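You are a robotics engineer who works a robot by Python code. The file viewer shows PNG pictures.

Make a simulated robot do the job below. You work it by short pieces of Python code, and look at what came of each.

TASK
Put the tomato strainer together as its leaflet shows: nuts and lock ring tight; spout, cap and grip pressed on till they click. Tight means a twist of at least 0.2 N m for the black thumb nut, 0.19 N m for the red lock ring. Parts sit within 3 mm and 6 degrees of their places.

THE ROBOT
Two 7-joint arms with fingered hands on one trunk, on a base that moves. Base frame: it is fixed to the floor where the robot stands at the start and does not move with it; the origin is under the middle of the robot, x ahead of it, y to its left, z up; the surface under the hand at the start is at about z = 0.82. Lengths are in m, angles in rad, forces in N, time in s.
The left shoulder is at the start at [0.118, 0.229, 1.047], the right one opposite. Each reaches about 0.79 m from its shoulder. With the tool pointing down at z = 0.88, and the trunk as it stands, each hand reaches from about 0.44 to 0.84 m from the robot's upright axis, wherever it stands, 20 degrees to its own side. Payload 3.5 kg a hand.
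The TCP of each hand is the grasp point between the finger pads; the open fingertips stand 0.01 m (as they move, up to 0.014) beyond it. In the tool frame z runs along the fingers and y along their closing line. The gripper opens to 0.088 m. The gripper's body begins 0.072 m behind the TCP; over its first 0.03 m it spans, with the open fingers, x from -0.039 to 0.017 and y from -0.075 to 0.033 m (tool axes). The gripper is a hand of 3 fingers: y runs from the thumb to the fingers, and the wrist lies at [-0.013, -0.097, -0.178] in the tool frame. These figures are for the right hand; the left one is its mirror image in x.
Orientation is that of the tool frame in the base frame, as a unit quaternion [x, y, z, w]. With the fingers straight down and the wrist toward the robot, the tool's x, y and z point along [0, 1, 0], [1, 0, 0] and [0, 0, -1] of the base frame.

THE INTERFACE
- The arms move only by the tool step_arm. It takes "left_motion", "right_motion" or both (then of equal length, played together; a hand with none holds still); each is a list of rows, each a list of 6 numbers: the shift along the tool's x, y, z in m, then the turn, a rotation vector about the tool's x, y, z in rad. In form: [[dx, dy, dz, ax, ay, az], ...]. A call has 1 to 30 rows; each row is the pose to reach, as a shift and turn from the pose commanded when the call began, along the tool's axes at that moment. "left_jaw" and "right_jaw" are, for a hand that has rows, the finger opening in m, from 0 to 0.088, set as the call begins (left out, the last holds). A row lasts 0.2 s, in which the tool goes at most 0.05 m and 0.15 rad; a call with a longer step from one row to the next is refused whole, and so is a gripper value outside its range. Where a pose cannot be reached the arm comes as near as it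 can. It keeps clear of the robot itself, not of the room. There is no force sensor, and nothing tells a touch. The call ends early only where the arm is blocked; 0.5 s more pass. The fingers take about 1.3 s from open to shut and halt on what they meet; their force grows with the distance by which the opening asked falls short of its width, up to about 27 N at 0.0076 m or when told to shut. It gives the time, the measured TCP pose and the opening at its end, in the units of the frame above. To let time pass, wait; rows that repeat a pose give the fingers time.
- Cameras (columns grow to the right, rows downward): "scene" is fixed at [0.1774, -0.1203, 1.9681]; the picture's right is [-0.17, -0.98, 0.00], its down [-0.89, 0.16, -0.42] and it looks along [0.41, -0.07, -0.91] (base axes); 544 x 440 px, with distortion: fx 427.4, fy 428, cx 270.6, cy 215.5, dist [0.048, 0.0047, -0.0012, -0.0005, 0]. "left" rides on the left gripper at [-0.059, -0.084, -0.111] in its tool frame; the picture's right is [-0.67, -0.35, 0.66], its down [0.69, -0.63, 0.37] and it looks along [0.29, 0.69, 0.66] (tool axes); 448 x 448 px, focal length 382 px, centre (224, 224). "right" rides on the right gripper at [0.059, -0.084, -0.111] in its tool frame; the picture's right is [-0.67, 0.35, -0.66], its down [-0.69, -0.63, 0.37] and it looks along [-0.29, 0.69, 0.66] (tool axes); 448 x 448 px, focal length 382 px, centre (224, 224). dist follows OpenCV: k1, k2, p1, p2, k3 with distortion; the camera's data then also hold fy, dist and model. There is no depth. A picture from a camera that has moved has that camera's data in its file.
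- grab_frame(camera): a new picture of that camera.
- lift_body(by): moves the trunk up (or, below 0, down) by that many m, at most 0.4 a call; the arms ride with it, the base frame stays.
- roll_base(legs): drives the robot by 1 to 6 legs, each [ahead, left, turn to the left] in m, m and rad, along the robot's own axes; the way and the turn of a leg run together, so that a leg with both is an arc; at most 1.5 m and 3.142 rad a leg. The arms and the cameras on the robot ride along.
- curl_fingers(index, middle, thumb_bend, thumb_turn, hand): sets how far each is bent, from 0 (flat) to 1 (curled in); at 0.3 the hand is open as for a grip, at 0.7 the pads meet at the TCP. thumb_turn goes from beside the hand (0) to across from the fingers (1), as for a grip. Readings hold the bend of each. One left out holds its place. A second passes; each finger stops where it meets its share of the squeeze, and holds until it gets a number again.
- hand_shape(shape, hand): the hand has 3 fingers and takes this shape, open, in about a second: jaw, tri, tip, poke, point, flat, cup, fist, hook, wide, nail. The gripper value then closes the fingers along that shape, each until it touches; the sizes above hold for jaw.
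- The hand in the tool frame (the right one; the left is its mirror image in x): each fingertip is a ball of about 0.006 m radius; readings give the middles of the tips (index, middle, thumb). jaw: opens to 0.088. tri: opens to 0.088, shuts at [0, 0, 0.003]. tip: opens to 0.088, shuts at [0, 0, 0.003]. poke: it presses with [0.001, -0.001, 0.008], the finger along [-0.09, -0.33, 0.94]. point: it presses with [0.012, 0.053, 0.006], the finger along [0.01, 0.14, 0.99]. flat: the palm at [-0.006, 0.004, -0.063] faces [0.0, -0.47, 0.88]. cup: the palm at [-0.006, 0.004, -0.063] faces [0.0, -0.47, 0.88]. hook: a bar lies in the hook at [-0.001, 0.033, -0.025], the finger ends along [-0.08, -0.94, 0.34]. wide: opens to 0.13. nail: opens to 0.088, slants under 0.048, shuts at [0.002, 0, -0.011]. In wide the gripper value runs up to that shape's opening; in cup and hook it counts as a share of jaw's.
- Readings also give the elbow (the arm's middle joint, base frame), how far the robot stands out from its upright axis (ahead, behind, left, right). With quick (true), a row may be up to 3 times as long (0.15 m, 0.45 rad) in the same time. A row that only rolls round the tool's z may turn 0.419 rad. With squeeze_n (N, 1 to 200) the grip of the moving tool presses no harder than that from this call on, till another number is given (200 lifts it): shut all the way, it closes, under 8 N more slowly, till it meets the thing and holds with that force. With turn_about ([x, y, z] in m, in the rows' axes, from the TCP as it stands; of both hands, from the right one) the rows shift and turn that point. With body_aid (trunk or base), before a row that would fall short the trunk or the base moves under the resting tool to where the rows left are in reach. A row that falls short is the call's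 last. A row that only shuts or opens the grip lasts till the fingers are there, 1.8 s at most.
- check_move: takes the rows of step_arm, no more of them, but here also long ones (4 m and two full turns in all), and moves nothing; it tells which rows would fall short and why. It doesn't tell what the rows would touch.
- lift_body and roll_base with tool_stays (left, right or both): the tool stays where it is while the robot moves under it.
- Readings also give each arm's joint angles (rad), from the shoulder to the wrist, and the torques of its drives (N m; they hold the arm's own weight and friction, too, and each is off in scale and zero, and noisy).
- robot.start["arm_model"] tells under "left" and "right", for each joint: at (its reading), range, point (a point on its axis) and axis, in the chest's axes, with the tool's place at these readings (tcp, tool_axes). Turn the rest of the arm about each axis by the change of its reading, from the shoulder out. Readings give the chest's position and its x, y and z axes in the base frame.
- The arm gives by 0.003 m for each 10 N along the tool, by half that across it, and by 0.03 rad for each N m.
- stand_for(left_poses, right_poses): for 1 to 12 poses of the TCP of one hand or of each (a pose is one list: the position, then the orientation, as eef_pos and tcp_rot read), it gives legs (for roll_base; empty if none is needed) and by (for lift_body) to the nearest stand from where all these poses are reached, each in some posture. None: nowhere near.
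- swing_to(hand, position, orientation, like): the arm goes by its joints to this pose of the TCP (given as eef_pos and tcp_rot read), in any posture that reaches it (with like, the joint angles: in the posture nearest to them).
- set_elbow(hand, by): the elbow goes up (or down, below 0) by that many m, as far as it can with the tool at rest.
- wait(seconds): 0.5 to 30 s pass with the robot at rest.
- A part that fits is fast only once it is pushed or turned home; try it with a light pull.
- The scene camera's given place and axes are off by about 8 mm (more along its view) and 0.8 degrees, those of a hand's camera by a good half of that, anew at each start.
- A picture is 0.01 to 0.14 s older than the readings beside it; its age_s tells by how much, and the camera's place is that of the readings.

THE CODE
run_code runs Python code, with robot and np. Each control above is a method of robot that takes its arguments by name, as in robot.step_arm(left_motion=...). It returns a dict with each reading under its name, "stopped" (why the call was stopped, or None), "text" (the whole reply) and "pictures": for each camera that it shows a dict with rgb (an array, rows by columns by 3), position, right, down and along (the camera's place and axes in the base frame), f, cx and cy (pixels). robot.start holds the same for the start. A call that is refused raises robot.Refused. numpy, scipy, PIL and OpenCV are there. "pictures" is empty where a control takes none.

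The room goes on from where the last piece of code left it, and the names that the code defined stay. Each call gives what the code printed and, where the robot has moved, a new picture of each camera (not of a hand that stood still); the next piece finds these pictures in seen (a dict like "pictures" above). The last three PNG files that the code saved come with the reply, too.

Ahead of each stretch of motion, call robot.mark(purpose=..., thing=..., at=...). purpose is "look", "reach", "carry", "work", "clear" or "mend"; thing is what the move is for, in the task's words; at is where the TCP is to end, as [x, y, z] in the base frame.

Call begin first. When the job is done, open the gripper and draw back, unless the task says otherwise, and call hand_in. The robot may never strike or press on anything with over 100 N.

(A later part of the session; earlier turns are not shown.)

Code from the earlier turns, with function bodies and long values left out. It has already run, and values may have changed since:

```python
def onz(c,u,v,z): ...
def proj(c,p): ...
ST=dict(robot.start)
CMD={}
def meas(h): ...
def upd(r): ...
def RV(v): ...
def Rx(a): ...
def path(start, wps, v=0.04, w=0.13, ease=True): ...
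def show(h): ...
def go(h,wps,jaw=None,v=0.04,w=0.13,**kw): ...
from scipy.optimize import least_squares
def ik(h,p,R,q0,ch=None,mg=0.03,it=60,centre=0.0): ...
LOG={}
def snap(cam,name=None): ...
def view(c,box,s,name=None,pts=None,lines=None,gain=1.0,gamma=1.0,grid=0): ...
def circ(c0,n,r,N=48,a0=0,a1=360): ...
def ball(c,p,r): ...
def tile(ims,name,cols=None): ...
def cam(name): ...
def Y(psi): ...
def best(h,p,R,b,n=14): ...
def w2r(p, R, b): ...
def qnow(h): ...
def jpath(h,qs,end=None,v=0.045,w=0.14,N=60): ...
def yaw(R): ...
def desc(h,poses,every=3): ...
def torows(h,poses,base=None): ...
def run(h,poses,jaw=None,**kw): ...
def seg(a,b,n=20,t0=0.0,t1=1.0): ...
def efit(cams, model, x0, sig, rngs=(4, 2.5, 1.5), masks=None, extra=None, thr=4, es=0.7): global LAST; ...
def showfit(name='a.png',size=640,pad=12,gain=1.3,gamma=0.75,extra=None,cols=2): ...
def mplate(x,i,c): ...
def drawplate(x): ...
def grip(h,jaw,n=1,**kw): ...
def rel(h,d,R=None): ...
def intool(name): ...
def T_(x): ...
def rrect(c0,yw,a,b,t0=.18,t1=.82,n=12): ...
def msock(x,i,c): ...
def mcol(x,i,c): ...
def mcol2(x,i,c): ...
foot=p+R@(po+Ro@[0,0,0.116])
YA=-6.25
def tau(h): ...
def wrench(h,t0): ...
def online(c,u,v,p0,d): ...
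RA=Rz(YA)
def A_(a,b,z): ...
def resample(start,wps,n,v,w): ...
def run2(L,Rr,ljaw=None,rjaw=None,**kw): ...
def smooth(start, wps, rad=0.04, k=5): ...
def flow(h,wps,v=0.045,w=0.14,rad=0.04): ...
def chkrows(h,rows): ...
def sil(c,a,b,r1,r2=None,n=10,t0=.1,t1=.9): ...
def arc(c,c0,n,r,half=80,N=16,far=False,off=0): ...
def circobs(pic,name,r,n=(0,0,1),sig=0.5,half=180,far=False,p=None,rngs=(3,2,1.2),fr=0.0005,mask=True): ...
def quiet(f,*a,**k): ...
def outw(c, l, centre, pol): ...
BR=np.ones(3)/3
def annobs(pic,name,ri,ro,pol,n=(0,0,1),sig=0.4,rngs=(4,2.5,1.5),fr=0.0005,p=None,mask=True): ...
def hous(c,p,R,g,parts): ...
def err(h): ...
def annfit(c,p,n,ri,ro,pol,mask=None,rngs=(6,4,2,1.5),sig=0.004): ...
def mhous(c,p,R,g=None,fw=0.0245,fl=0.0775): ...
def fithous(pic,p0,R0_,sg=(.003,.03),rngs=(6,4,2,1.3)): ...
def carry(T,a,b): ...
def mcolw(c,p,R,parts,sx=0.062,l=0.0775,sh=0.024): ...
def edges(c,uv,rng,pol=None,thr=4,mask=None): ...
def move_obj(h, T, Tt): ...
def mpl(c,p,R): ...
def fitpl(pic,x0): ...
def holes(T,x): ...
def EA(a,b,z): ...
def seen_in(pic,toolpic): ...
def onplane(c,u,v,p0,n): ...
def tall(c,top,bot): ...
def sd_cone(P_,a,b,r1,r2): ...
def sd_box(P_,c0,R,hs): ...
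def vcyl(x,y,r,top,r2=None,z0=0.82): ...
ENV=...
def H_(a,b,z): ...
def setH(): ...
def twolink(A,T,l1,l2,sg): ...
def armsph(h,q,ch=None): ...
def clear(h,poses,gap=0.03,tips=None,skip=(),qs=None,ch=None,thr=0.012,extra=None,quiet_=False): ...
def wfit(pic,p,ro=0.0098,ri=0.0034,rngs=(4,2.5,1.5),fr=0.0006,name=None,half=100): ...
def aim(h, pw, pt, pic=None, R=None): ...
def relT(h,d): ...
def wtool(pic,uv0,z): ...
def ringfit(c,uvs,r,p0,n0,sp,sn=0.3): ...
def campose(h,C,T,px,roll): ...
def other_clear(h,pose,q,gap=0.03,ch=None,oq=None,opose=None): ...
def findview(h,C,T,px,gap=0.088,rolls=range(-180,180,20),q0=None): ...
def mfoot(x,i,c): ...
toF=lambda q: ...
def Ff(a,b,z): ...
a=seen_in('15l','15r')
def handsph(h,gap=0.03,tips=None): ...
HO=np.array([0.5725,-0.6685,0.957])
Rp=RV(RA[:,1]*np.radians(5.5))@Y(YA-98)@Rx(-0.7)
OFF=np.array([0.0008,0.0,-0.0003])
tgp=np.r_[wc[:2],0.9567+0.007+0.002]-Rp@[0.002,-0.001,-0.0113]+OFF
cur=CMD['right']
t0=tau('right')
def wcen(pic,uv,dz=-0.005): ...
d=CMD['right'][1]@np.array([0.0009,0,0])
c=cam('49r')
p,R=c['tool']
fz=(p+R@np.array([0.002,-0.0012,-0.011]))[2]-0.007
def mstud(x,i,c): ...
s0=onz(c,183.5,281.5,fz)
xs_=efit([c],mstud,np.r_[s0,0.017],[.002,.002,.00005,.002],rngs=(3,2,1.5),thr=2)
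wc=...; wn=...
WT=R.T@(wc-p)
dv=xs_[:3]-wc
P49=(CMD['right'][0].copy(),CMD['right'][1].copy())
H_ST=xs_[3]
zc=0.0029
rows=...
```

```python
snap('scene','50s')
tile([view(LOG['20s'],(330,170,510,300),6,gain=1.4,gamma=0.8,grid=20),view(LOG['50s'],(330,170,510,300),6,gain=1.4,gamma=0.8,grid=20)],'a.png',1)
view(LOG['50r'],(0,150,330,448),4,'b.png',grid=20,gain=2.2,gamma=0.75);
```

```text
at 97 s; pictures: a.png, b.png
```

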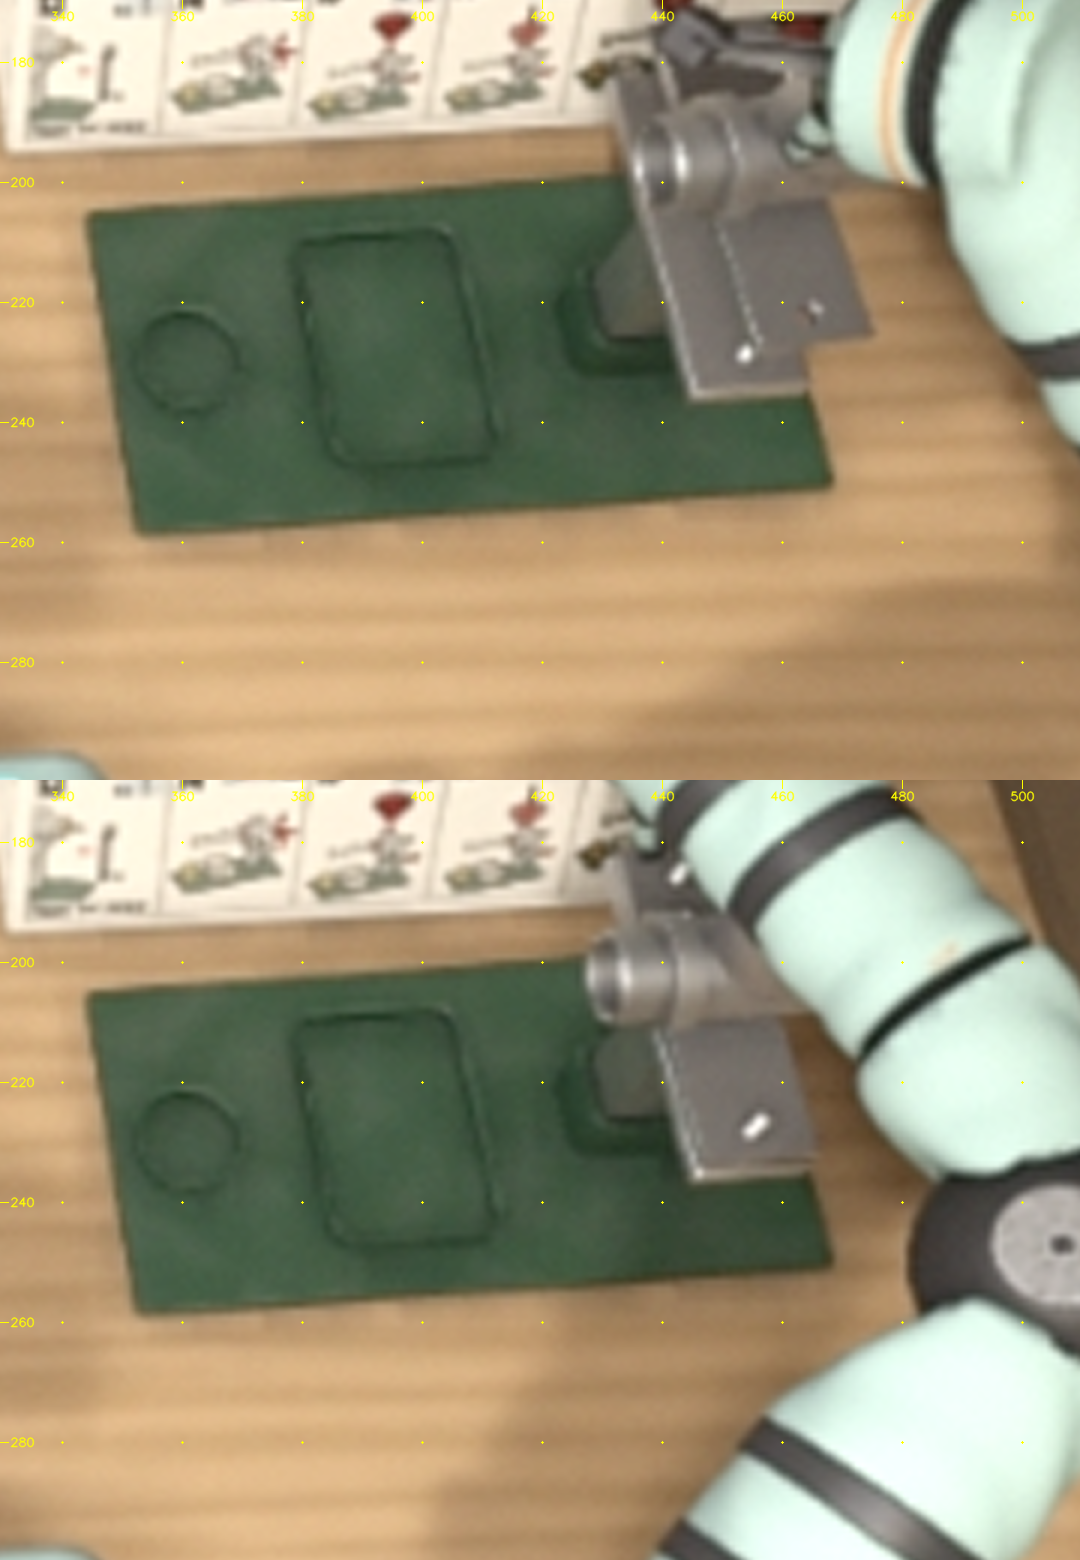

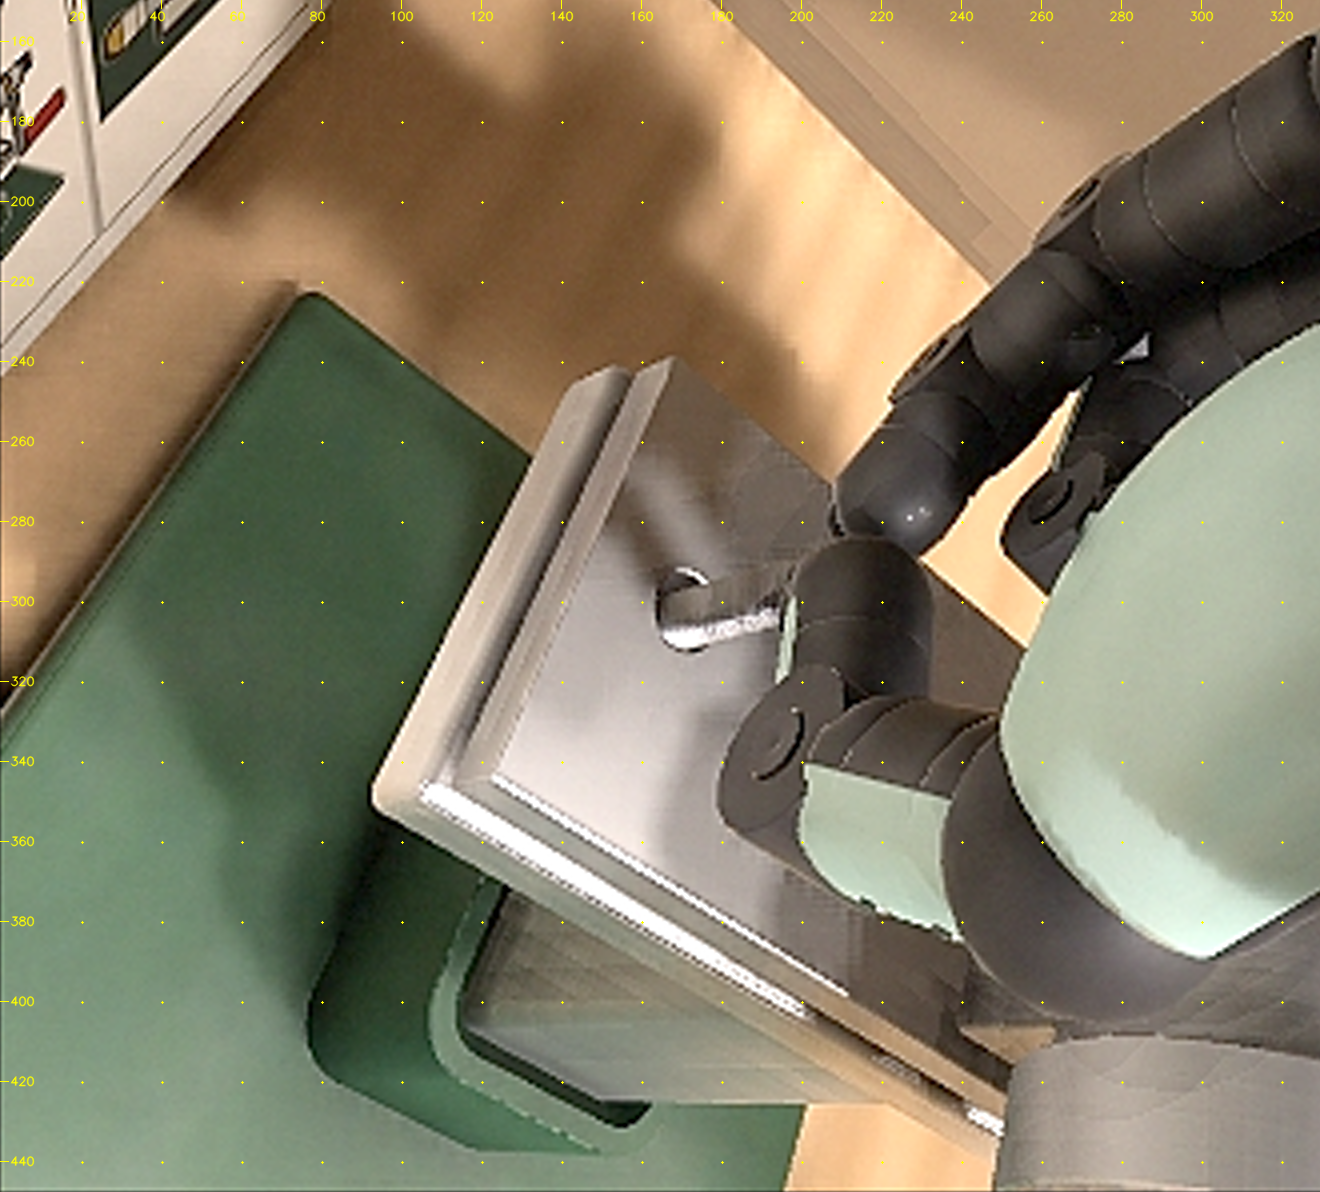

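```python
robot.mark(purpose='mend',thing='washer',at=(CMD['right'][0]+[0,0,0.06]).tolist())
go('right',[rel('right',EA(0.0,0.0,0.03)),rel('right',EA(-0.005,0.03,0.075),Y(-92))],jaw=0.06,v=0.03,squeeze_n=200); snap('right','51r'); snap('scene','51s')
view(LOG['51r'],(60,190,330,448),4.5,'b.png',grid=20,gain=2.2,gamma=0.75);
```

```text
right t 98.2 pos [ 0.6291 -0.647   1.0485] err [ 0.0016 -0.7066  1.5303] rot err [-0.002  -0.1146  0.0521] gap 0.0594 
   q [2.583, 1.475, -2.093, 1.491, -2.574, 2.393, -2.166] tau [8.21, -4.98, 3.98, -1.65, -0.4, -0.17, 0.04]
at 98 s; pictures: scene, right, b.png
```

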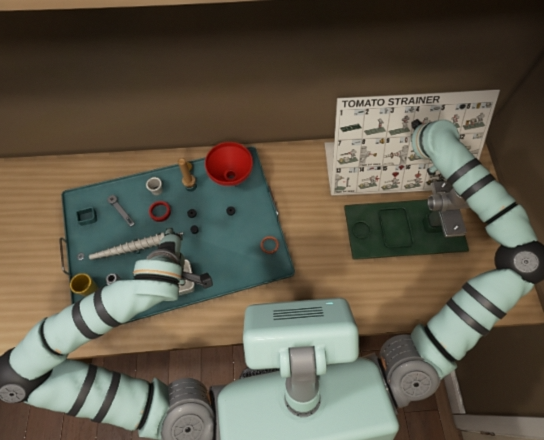

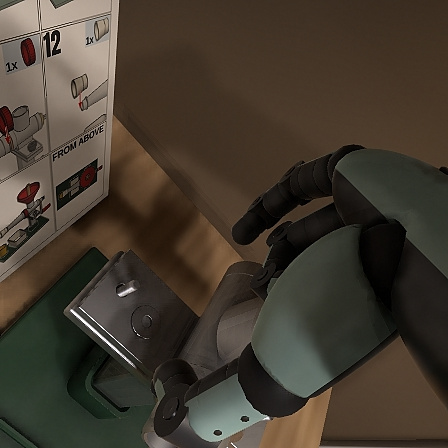

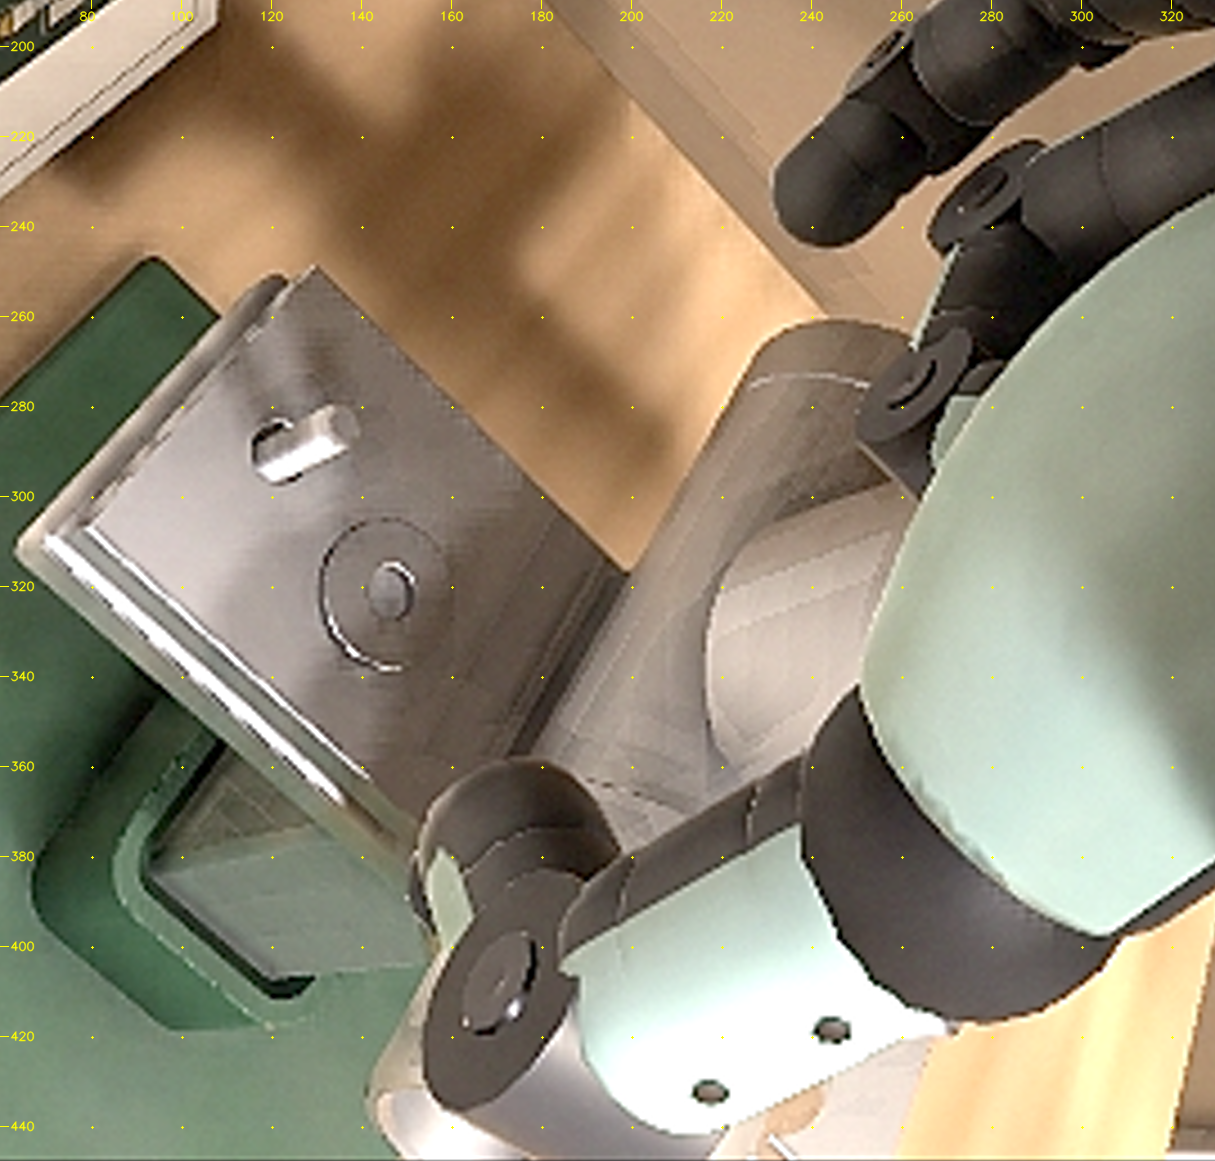

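```python
c=cam('51r'); p,R=c['tool']
for z in (0.956,0.9575):
    a_,b_,d_,w_=onz(c,129.8,248.6,z),onz(c,78.5,306.3,z),onz(c,121,290,z),onz(c,146.5,321.2,z+0.002)
    print(z,(RA.T@(a_-d_)*1000).round(1),(RA.T@(b_-d_)*1000).round(1),'washer',(RA.T@(w_-d_)*1000).round(1),'hole',(RA.T@(d_-HO)*1000).round(1))
robot.mark(purpose='mend',thing='washer',at=Ff(38,20,15).tolist())
r=upd(robot.hand_shape(shape='tip',hand='right')); print(ST['right_fingertips'],ST['right_finger_gap'],ST['right_bend']); show('right')
tp=np.array([[0.001,0.026,0.003],[-0.007,-0.003,-0.039],[0,-0.026,0.002]])
for pe in (-75,-90,-105):
    for ln in (10,15,20):
        Rp=RV(RA[:,1]*np.radians(ln))@Y(YA+pe); P_=Ff(38,2,7)-Rp@tp[0]
        q,e=ik('right',P_,Rp,qnow('right')); print(pe,ln,q.round(2),round(e,4),end=' '); clear('right',[(P_,Rp)],tips=tp,skip=('plate',),thr=0.012)
```

```text
0.956 [ 12.8 -25.    0. ] [12.3 24.6  0. ] washer [-23.8   4.2   2. ] hole [62.4  0.5 -1. ]
0.9575 [ 12.7 -24.8   0. ] [12.2 24.4  0. ] washer [-23.6   4.2   2. ] hole [62.7  1.3  0.5]
[[-0.0001, 0.049, 0.0015], [-0.0079, -0.003, -0.0398], [-0.0004, -0.0482, 0.0019]] 0.082 [0.31, 0.93, 0.3, 0.97]
right t 99.1 pos [ 0.629  -0.6472  1.0489] err [-0.0984 -0.9066  1.9303] rot err [ 0.1126 -0.1166 -0.0624] gap 0.082 
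   q [2.583, 1.473, -2.093, 1.489, -2.574, 2.395, -2.168] tau [7.81, -4.32, 4.28, -1.3, -0.46, -0.24, 0.07]
-75 10 [ 2.42  1.54 -2.05  1.64 -2.48  2.25 -2.17] 0.0 clear: [(-2.0, 'barrel', 0, 'thumbtip'), (3.7, 'collar', 0, 'middletip'), (3.7, 'inlet', 0, 'palm')]
-75 15 [ 2.42  1.48 -2.09  1.56 -2.45  2.29 -2.27] 0.0 clear: [(-0.1, 'barrel', 0, 'thumbtip'), (7.3, 'collar', 0, 'middletip'), (10.0, 'inlet', 0, 'middletip')]
-75 20 [ 2.42  1.42 -2.13  1.48 -2.43  2.33 -2.38] 0.0 clear: [(1.6, 'barrel', 0, 'thumbtip'), (7.1, 'collar', 0, 'thumbtip')]
-90 10 [ 2.39  1.42 -2.09  1.5  -2.49  2.39 -2.08] 0.0 clear: [(5.7, 'inlet', 0, 'middle'), (7.5, 'barrel', 0, 'middle'), (8.6, 'collar', 0, 'middletip')]
-90 15 [ 2.39  1.36 -2.14  1.41 -2.47  2.43 -2.19] 0.0 clear: [(9.8, 'inlet', 0, 'middle'), (9.9, 'barrel', 0, 'middle'), (11.6, 'collar', 0, 'middletip')]
-90 20 [ 2.38  1.3  -2.19  1.33 -2.45  2.47 -2.3 ] 0.0 clear: all > 12 mm ((np.float64(12.2), 'inlet', 0, 'middle'))
-105 10 [ 2.35  1.31 -2.14  1.32 -2.49  2.53 -2.03] 0.0 clear: [(6.1, 'inlet', 0, 'middle'), (6.6, 'barrel', 0, 'middle')]
-105 15 [ 2.35  1.24 -2.21  1.23 -2.47  2.57 -2.15] 0.0 clear: [(8.9, 'inlet', 0, 'middle'), (9.1, 'barrel', 0, 'middle')]
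-105 20 [ 2.34  1.17 -2.28  1.13 -2.45  2.61 -2.28] 0.0 clear: [(11.4, 'inlet', 0, 'middle'), (11.6, 'barrel', 0, 'middle')]
at 99 s; pictures: scene, right
```

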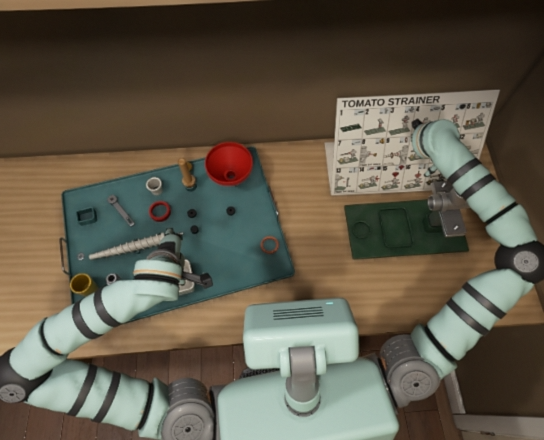

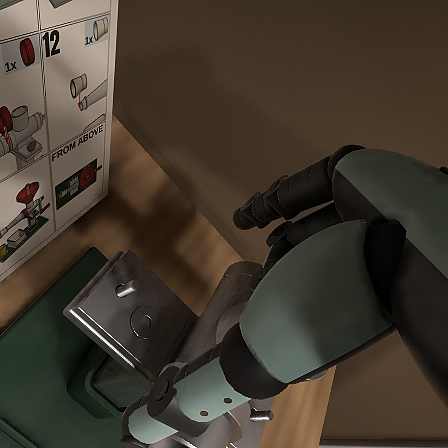

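```python
import inspect
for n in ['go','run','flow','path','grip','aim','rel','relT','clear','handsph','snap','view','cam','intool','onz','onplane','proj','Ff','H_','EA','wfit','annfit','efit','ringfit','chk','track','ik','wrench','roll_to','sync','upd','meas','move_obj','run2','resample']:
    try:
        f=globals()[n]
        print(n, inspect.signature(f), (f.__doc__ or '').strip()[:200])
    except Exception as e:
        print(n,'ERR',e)
print(list(ENV.keys()))
show('right'); show('left')
```

```text
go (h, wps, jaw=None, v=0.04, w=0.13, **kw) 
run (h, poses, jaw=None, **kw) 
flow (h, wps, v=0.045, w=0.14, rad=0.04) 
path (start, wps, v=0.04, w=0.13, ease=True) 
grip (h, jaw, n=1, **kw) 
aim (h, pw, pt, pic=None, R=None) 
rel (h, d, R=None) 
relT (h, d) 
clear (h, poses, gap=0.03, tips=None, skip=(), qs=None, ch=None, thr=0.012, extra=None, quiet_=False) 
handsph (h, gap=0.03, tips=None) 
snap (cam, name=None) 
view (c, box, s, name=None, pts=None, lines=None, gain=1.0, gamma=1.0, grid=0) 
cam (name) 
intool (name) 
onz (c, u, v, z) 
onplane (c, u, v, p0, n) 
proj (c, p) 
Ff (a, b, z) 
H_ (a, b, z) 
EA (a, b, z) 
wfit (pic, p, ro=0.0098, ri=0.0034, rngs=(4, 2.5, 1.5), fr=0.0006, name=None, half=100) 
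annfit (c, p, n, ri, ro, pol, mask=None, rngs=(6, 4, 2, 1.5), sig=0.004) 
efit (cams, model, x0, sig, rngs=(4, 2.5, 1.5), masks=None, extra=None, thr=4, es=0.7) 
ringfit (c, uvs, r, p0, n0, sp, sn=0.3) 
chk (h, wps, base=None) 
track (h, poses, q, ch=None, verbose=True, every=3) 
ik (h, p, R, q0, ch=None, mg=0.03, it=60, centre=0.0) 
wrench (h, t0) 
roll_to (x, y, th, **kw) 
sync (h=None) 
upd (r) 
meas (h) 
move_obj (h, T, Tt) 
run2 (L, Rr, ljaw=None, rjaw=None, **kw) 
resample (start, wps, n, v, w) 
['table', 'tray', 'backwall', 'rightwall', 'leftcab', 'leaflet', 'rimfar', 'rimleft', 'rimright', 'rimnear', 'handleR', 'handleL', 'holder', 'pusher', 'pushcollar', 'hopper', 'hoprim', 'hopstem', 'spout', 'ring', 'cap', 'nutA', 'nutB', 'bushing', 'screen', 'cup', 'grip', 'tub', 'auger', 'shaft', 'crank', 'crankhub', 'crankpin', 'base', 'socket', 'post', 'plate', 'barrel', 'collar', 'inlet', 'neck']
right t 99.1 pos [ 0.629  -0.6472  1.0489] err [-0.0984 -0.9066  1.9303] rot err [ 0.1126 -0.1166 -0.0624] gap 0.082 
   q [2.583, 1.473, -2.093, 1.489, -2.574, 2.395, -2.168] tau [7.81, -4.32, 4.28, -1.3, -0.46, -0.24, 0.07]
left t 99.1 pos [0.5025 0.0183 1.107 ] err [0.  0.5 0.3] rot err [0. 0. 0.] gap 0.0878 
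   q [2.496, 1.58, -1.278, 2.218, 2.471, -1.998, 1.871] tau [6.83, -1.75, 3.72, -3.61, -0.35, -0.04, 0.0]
at 99 s; pictures: none, as the robot has not moved
```

```python
snap('right','52r'); snap('scene','52s')
from PIL import Image
c=cam('52r')
print(type(c), c.keys() if hasattr(c,'keys') else None)
Image.fromarray(LOG['52r']['rgb']).resize((896,896),Image.LANCZOS).save('a.png')
Image.fromarray(LOG['52s']['rgb']).resize((1088,880),Image.LANCZOS).save('b.png')
```

```text
<class 'dict'> dict_keys(['position', 'right', 'down', 'along', 'f', 'cx', 'cy', 'age_s', 'rgb', 'tool', 'hand', 'tips'])
at 99 s; pictures: a.png, b.png
```

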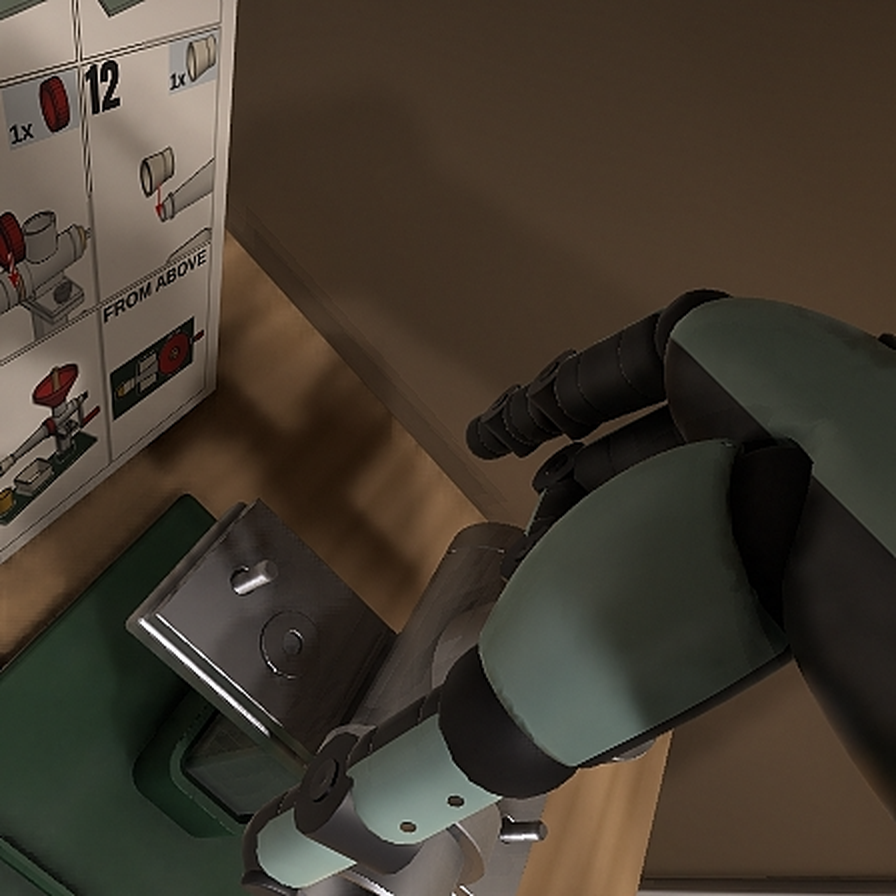

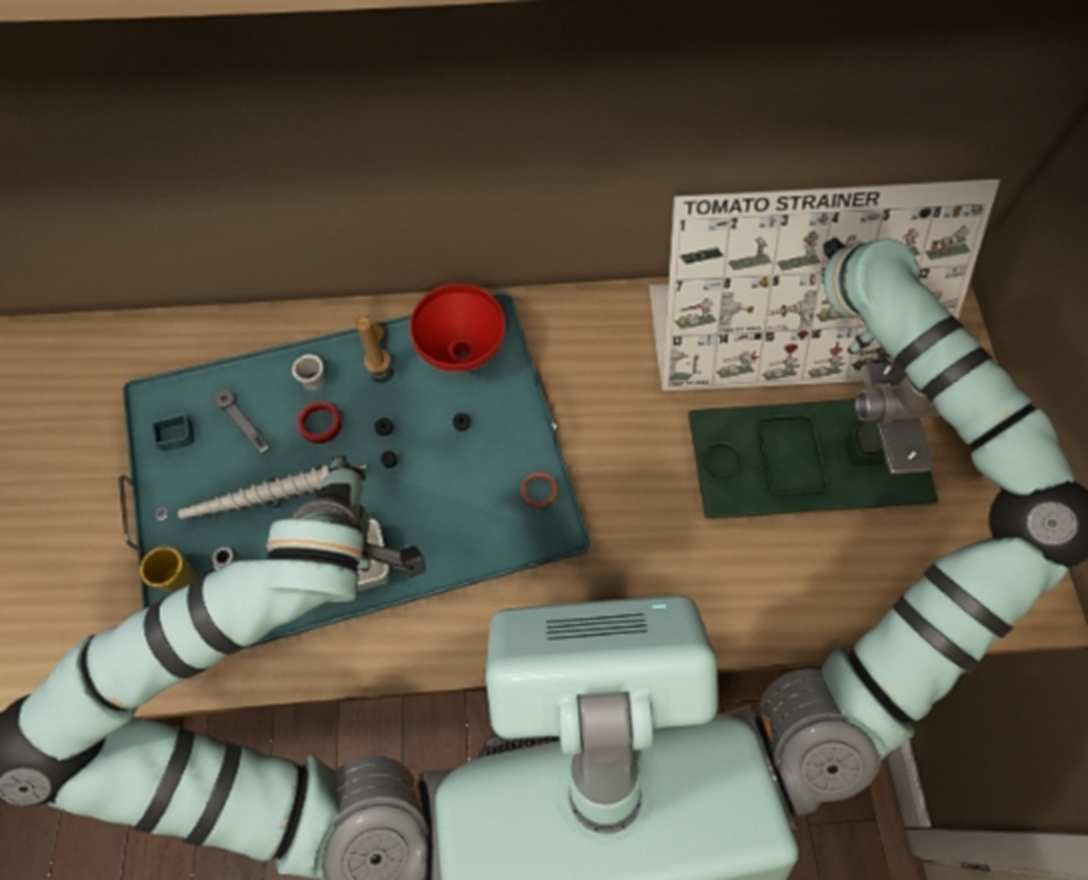

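```python
c=cam('52r')
w=onz(c,291/2,641/2,HO[2]+0.002); hh=onz(c,248/2,581/2,HO[2])
toF=lambda p:RA.T@(np.array(p)-HO)*1e3
print(toF(w),toF(hh))
view(c,(60,240,210,390),6,'a.png',lines=[proj(c,circ(w,[0,0,1],0.00975))] if False else None,gamma=0.7,grid=20)
```

```text
[39.4444  5.1517  2.    ] [60.7786 -0.321   0.    ]
at 99 s; pictures: a.png
```

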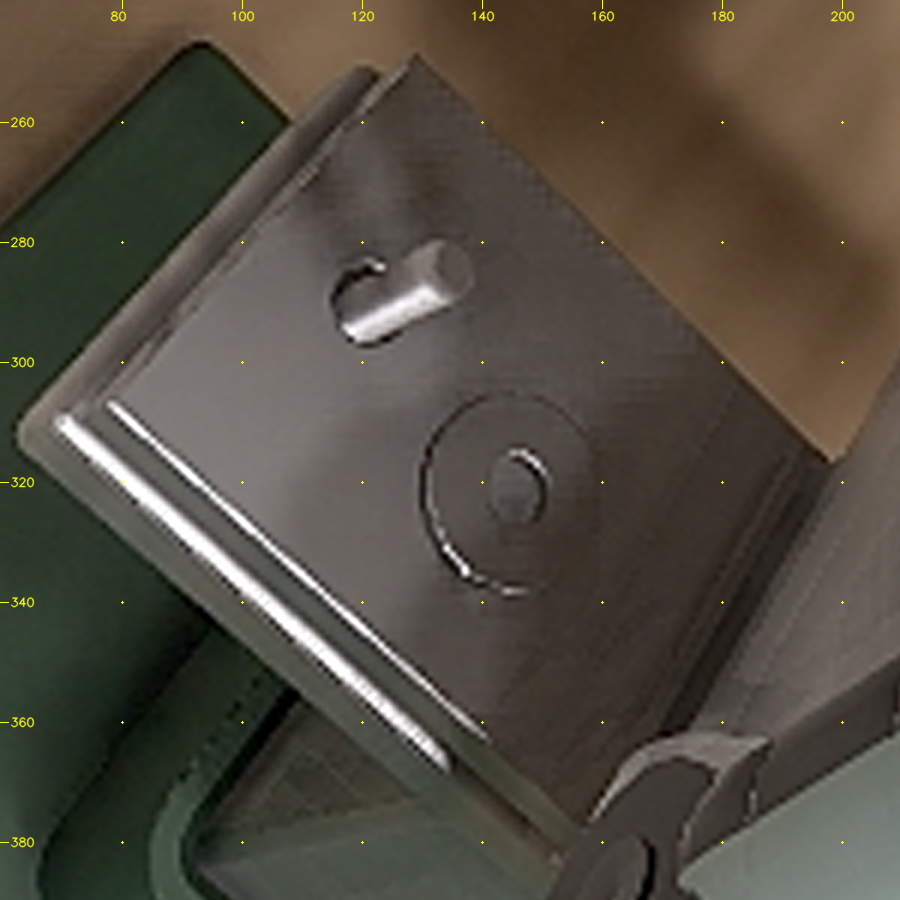

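```python
print(ENV['plate'])
h='right'
Rp=RV(RA[:,1]*np.radians(15))@Y(YA-90)
it=np.array([0.001,0.026,0.003])
tgt=Ff(38.5,4.4,2+4.9+12)
p1=tgt-Rp@it
wps=[(p1+Rp@np.array([0,0,-0.03]),Rp),(p1,Rp)]
P=flow(h,wps,v=0.03,w=0.12,rad=0.02)
print(len(P)); clear(h,P,gap=0.04,thr=0.02); print(chkrows(h,P) if 'chkrows' in globals() else '')
robot.mark(purpose='mend',thing='washer',at=p1.tolist())
run(h,P,0.04); show(h); print(ST['right_fingertips'])
snap('right','53r')
c=cam('53r'); pm,Rm=meas(h)
tips=np.array(ST['right_fingertips']); print(tips)
```

```text
('b', array([ 0.5725, -0.6685,  0.948 ]), array([[ 0.9941,  0.1089,  0.    ],
       [-0.1089,  0.9941, -0.    ],
       [-0.    ,  0.    ,  1.    ]]), (0.078, 0.025, 0.009))
5
clear: [(2.5, 'barrel', 4, 'middletip'), (2.9, 'inlet', 4, 'middletip'), (11.5, 'neck', 4, 'middletip'), (11.7, 'plate', 4, 'indextip'), (15.4, 'collar', 4, 'thumbtip')]
right 5 rows: every row is in reach
True
right t 100.8 pos [ 0.6149 -0.6412  0.9806] err [1.0076 1.2514 1.5434] rot err [-0.2414 -0.0251  0.037 ] gap 0.0399 
   q [2.44, 1.367, -2.176, 1.424, -2.48, 2.456, -2.217] tau [8.89, -1.96, 3.68, -1.72, -0.49, -0.04, 0.07]
[[-0.0004, 0.0262, 0.0034], [-0.0062, -0.0032, -0.0401], [0.0004, -0.0262, 0.0023]]
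[[-0.0004  0.0262  0.0034]
 [-0.0062 -0.0032 -0.0401]
 [ 0.0004 -0.0262  0.0023]]
at 101 s; pictures: scene, right
```

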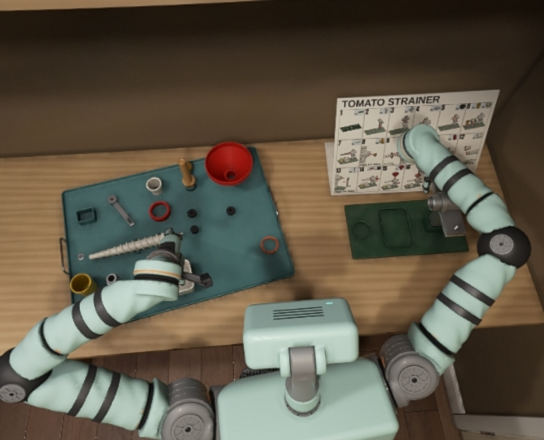

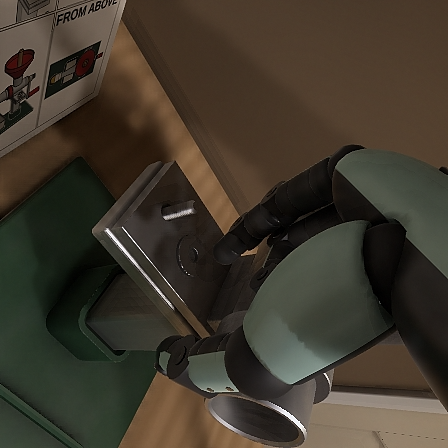

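```python
c=cam('53r'); pm,Rm=meas(h)
tips=np.array(ST['right_fingertips']); ti=pm+Rm@tips[0]; print('index',toF(ti))
w=onz(c,189.5,255,HO[2]+0.002); print('washer',toF(w))
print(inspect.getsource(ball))
L=[proj(c,circ(w,[0,0,1],0.00975)),proj(c,circ(w,[0,0,1],0.0034)),(proj(c,ball(c,ti,0.006)),1)]
foot=np.array([Ff(20,24.7,0),Ff(74.7,24.7,0),Ff(74.7,-24.7,0),Ff(20,-24.7,0)])
L+=[(proj(c,foot),2),(proj(c,circ(Ff(62,0,0),[0,0,1],0.0036)),2),(proj(c,circ(Ff(62,0,17.5),[0,0,1],0.003)),2)]
a=view(c,(90,150,270,330),5,None,lines=L,gamma=0.6,grid=20); b=view(c,(150,200,260,310),8,'b.png',gamma=0.6)
Image.fromarray(a).save('a.png')
```

```text
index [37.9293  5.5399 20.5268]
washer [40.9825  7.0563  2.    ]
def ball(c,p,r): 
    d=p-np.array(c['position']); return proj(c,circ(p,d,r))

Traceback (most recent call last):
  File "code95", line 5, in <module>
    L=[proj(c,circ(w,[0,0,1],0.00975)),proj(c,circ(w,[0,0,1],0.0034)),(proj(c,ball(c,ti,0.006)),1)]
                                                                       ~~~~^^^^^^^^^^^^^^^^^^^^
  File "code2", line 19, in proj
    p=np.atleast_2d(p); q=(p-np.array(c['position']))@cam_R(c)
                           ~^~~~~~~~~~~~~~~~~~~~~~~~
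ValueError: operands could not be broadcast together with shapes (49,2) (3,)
at 101 s; pictures: none, as the robot has not moved
```

```python
L=[proj(c,circ(w,[0,0,1],0.00975)),proj(c,circ(w,[0,0,1],0.0034)),(ball(c,ti,0.006),1)]
foot=np.array([Ff(20,24.7,0),Ff(74.7,24.7,0),Ff(74.7,-24.7,0),Ff(20,-24.7,0)])
L+=[(proj(c,foot),2),(proj(c,circ(Ff(62,0,0),[0,0,1],0.0036)),2),(proj(c,circ(Ff(62,0,17.5),[0,0,1],0.003)),2)]
a=view(c,(90,150,270,330),5,None,lines=L,gamma=0.6,grid=20); b=view(c,(150,190,260,300),8,'b.png',gamma=0.6,grid=10)
Image.fromarray(a).save('a.png')
```

```text
at 101 s; pictures: b.png, a.png
```

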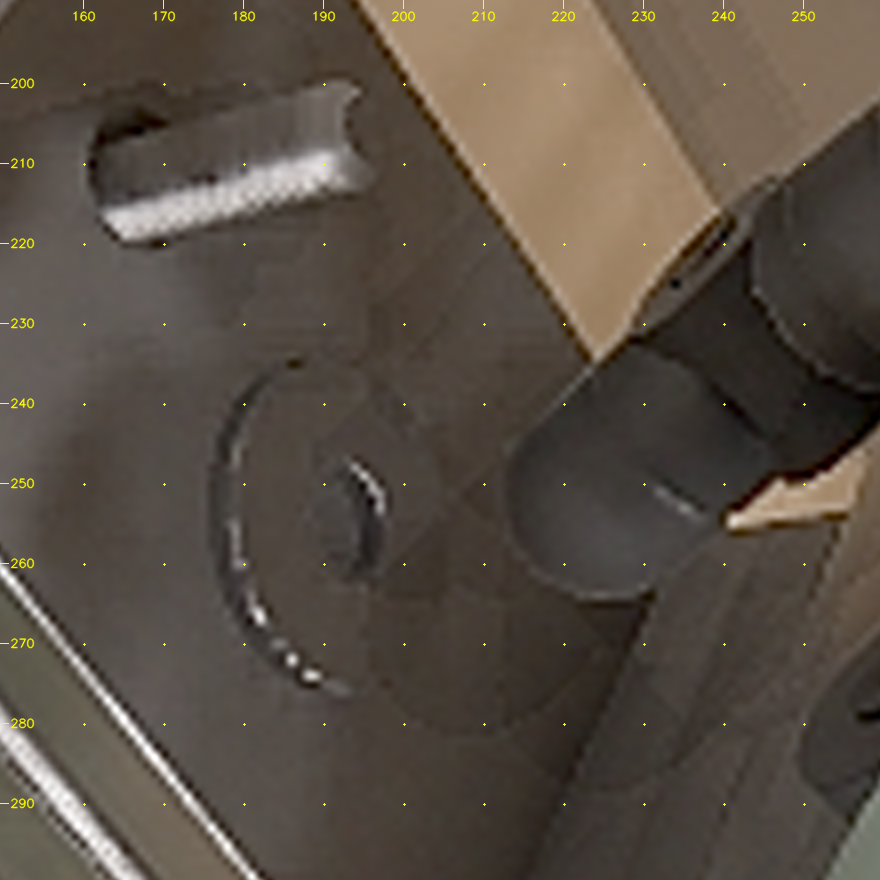

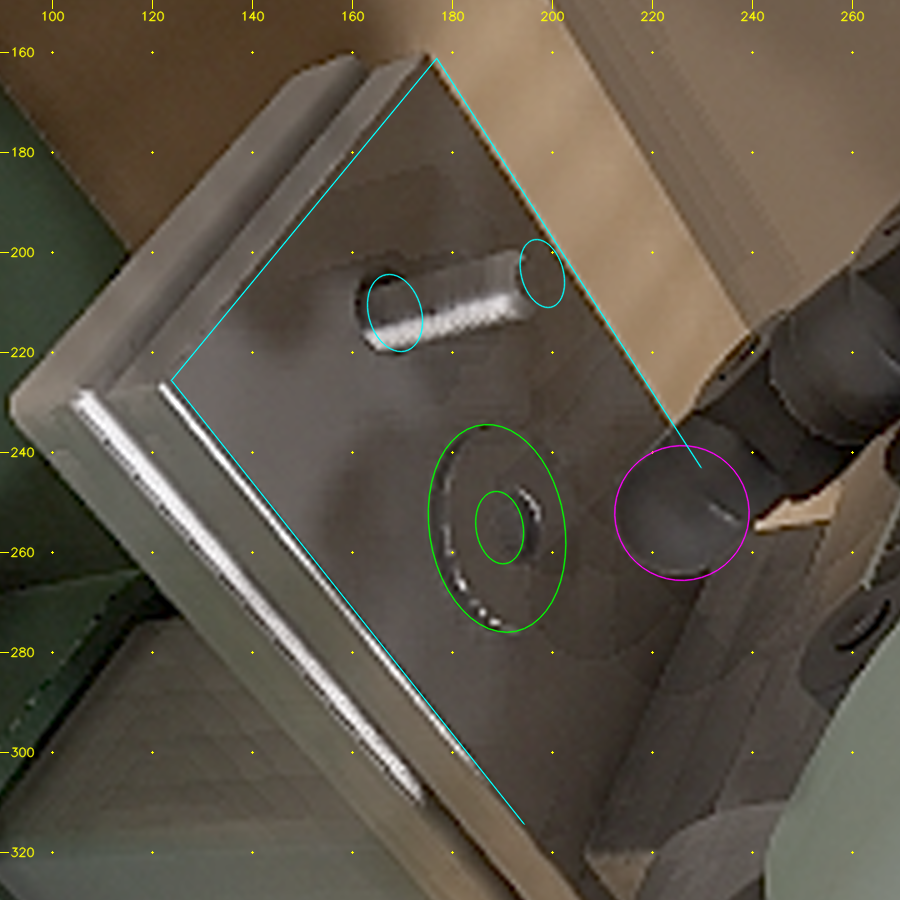

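```python
w=onz(c,192.3,255.3,HO[2]+0.002); print('washer',toF(w), 'hole',toF(onz(c,166.5,211.3,HO[2])))
itv=tips[0]+np.array([0.0006,0,0])
t0=tau(h).copy()
tgt=w+np.array([0,0,0.00494-0.0015])
p,R=aim(h,tgt,itv)
print((p-CMD[h][0])*1e3)
robot.mark(purpose='mend',thing='washer',at=p.tolist())
go(h,[(p+[0,0,0.005],R),(p,R)],v=0.005)
print(wrench(h,t0).round(2)); print(ST['right_fingertips'])
snap('right','54r'); c=cam('54r'); pm,Rm=meas(h); tips=np.array(ST['right_fingertips']); ti=pm+Rm@tips[0]; print('index',toF(ti))
view(c,(170,200,280,310),8,'a.png',gamma=0.6,grid=10,lines=[(ball(c,ti,0.006),1)])
```

```text
washer [39.4891  5.7108  2.    ] hole [63.1062  0.799   0.    ]
[  0.9929   0.0634 -14.932 ]
right t 102.0 pos [ 0.6147 -0.6423  0.9671] err [-0.1853  0.088   2.9754] rot err [-0.2414 -0.0251  0.037 ] gap 0.0401 
   q [2.398, 1.374, -2.152, 1.438, -2.47, 2.424, -2.171] tau [7.56, -1.63, 3.31, -1.62, 0.09, 0.05, 0.1]
[-1.46  0.19  3.99 -0.42  0.01  0.12]
[[-0.0004, 0.0262, 0.0034], [-0.0062, -0.0032, -0.0401], [0.0004, -0.0262, 0.0023]]
index [37.8502  4.4247  7.0268]
at 102 s; pictures: scene, right, a.png
```

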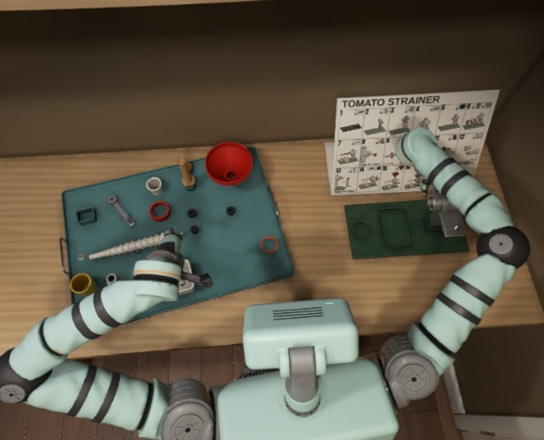

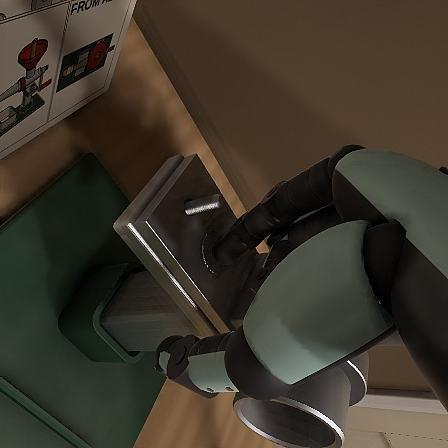

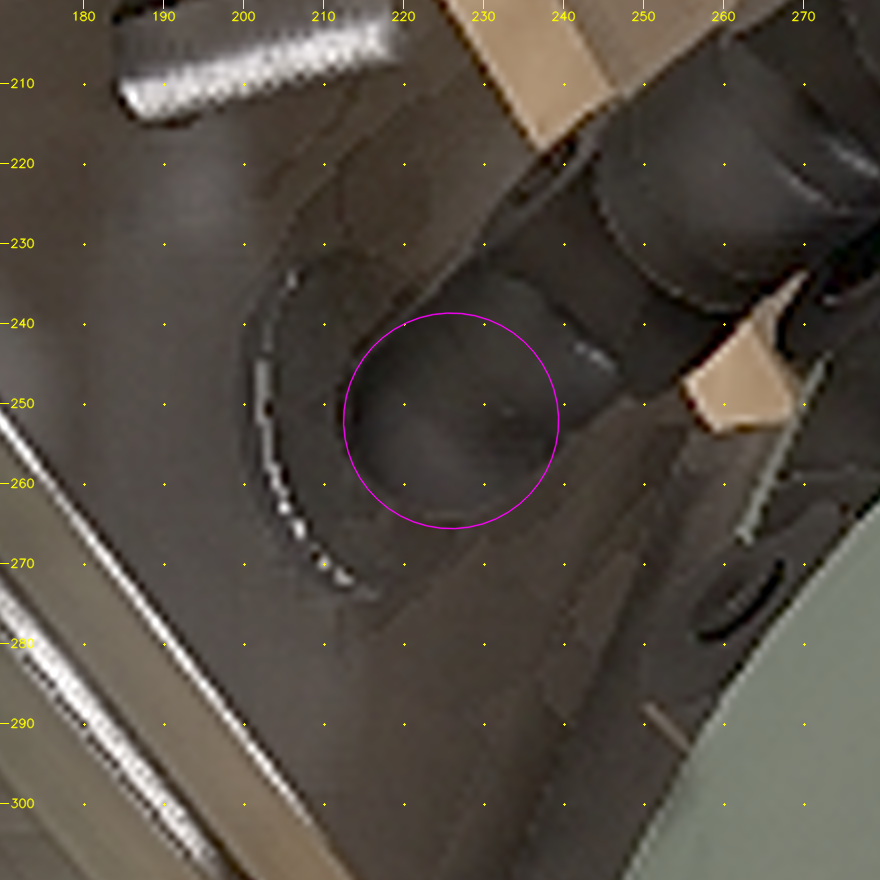

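```python
pc,Rc=CMD[h]; b0=pc+Rc@itv
def lean(a): return RV(RA[:,1]*np.radians(a))@Y(YA-90)
w0=np.array([38.3,4.6])
wp=[((48,12),11),((60,17),5),((66,18.5),2)]
wps=[]
for (a,b),l in wp:
    R=lean(l); wps.append((b0+EA((a-w0[0])*1e-3,(b-w0[1])*1e-3,0)-R@itv,R))
P=path(CMD[h],wps,v=0.005,w=0.06); print(len(P))
clear(h,P,gap=0.04,tips=tips,thr=0.02)
robot.mark(purpose='mend',thing='washer',at=P[-1][0].tolist())
run(h,P); show(h)
print(wrench(h,t0).round(2)); print(ST['right_fingertips'])
snap('right','55r'); c=cam('55r'); pm,Rm=meas(h); tips=np.array(ST['right_fingertips']); ti=pm+Rm@tips[0]; print('index',toF(ti))
L=[(ball(c,ti,0.006),1),(proj(c,foot),2),(proj(c,circ(Ff(62,0,0),[0,0,1],0.0036)),2)]
view(c,(170,170,300,300),7,'a.png',gamma=0.6,grid=10,lines=L);
```

```text
8
clear: [(-2.4, 'plate', 7, 'indextip'), (14.0, 'collar', 0, 'middletip'), (14.4, 'inlet', 0, 'middle'), (14.5, 'barrel', 0, 'middle')]
right t 104.0 pos [ 0.6418 -0.6324  0.9657] err [-1.3705 -0.8973  1.5064] rot err [-0.0023 -0.1629  0.0554] gap 0.0399 
   q [2.297, 1.429, -1.951, 1.525, -2.524, 2.313, -1.923] tau [7.79, -0.07, 3.89, -0.86, -0.2, -0.16, 0.1]
[ 3.75  0.87  2.86 -0.38  1.01 -0.55]
[[0.0009, 0.0237, 0.0027], [-0.0062, -0.0032, -0.0401], [0.0, -0.0265, 0.0017]]
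index [65.7939 19.7314  5.9662]
at 104 s; pictures: scene, right, a.png
```

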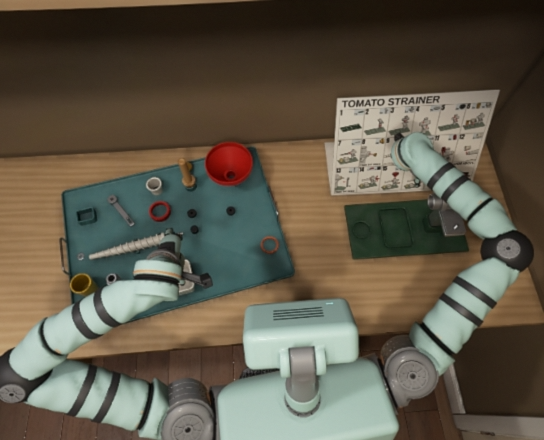

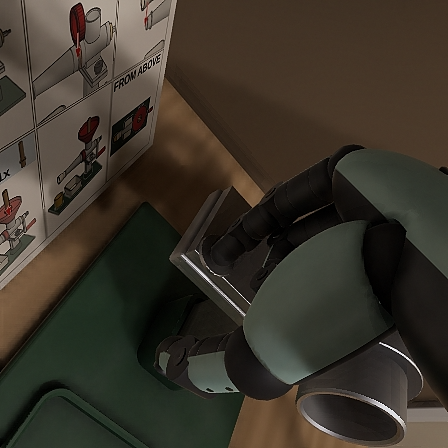

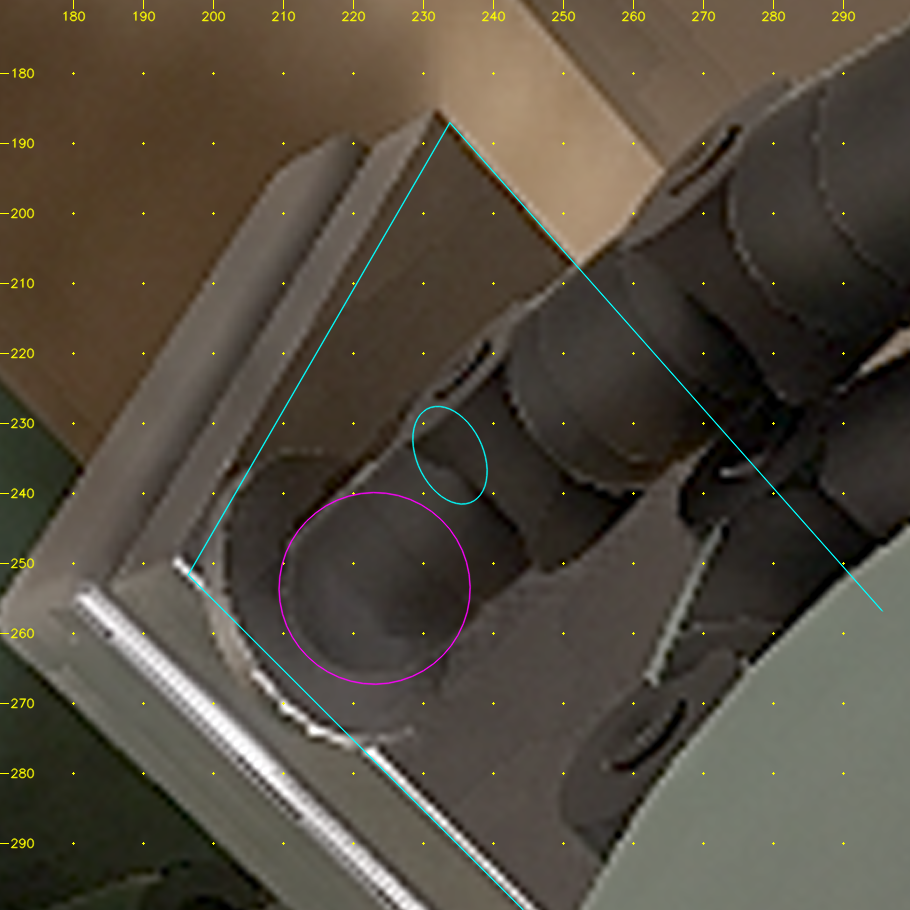

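```python
def planefit(c,uvs,z,r=0.00975):
    Q=np.array([onz(c,u,v,z) for u,v in uvs]); x0=Q.mean(0)[:2]
    s=least_squares(lambda x:(np.linalg.norm(Q[:,:2]-x,axis=1)-r)*1e3,x0); print('res',s.fun.round(2)); return np.r_[s.x,z]
wv=planefit(c,[(215,234.3),(209,234.6),(204,238),(201.5,247),(202,257),(207,266.5),(213,272),(222,275),(228,274)],HO[2]+0.002)
cn=onz(c,194.5,250,HO[2]); cr=onz(c,232,185.5,HO[2]); e=onz(c,243,298.5,HO[2])
print(toF(wv),toF(cn),toF(cr),toF(e))
view(c,(170,210,260,300),10,'a.png',gamma=0.6,grid=10,lines=[proj(c,circ(wv,[0,0,1],0.00975))]);
```

```text
res [-0.22 -0.05  0.17 -0.14  0.2   0.   -0.21 -0.22  0.19]
[65.8014 18.5517  2.    ] [75.8552 24.7979  0.    ] [ 76.0011 -24.4325   0.    ] [42.7414 24.814   0.    ]
at 104 s; pictures: a.png
```

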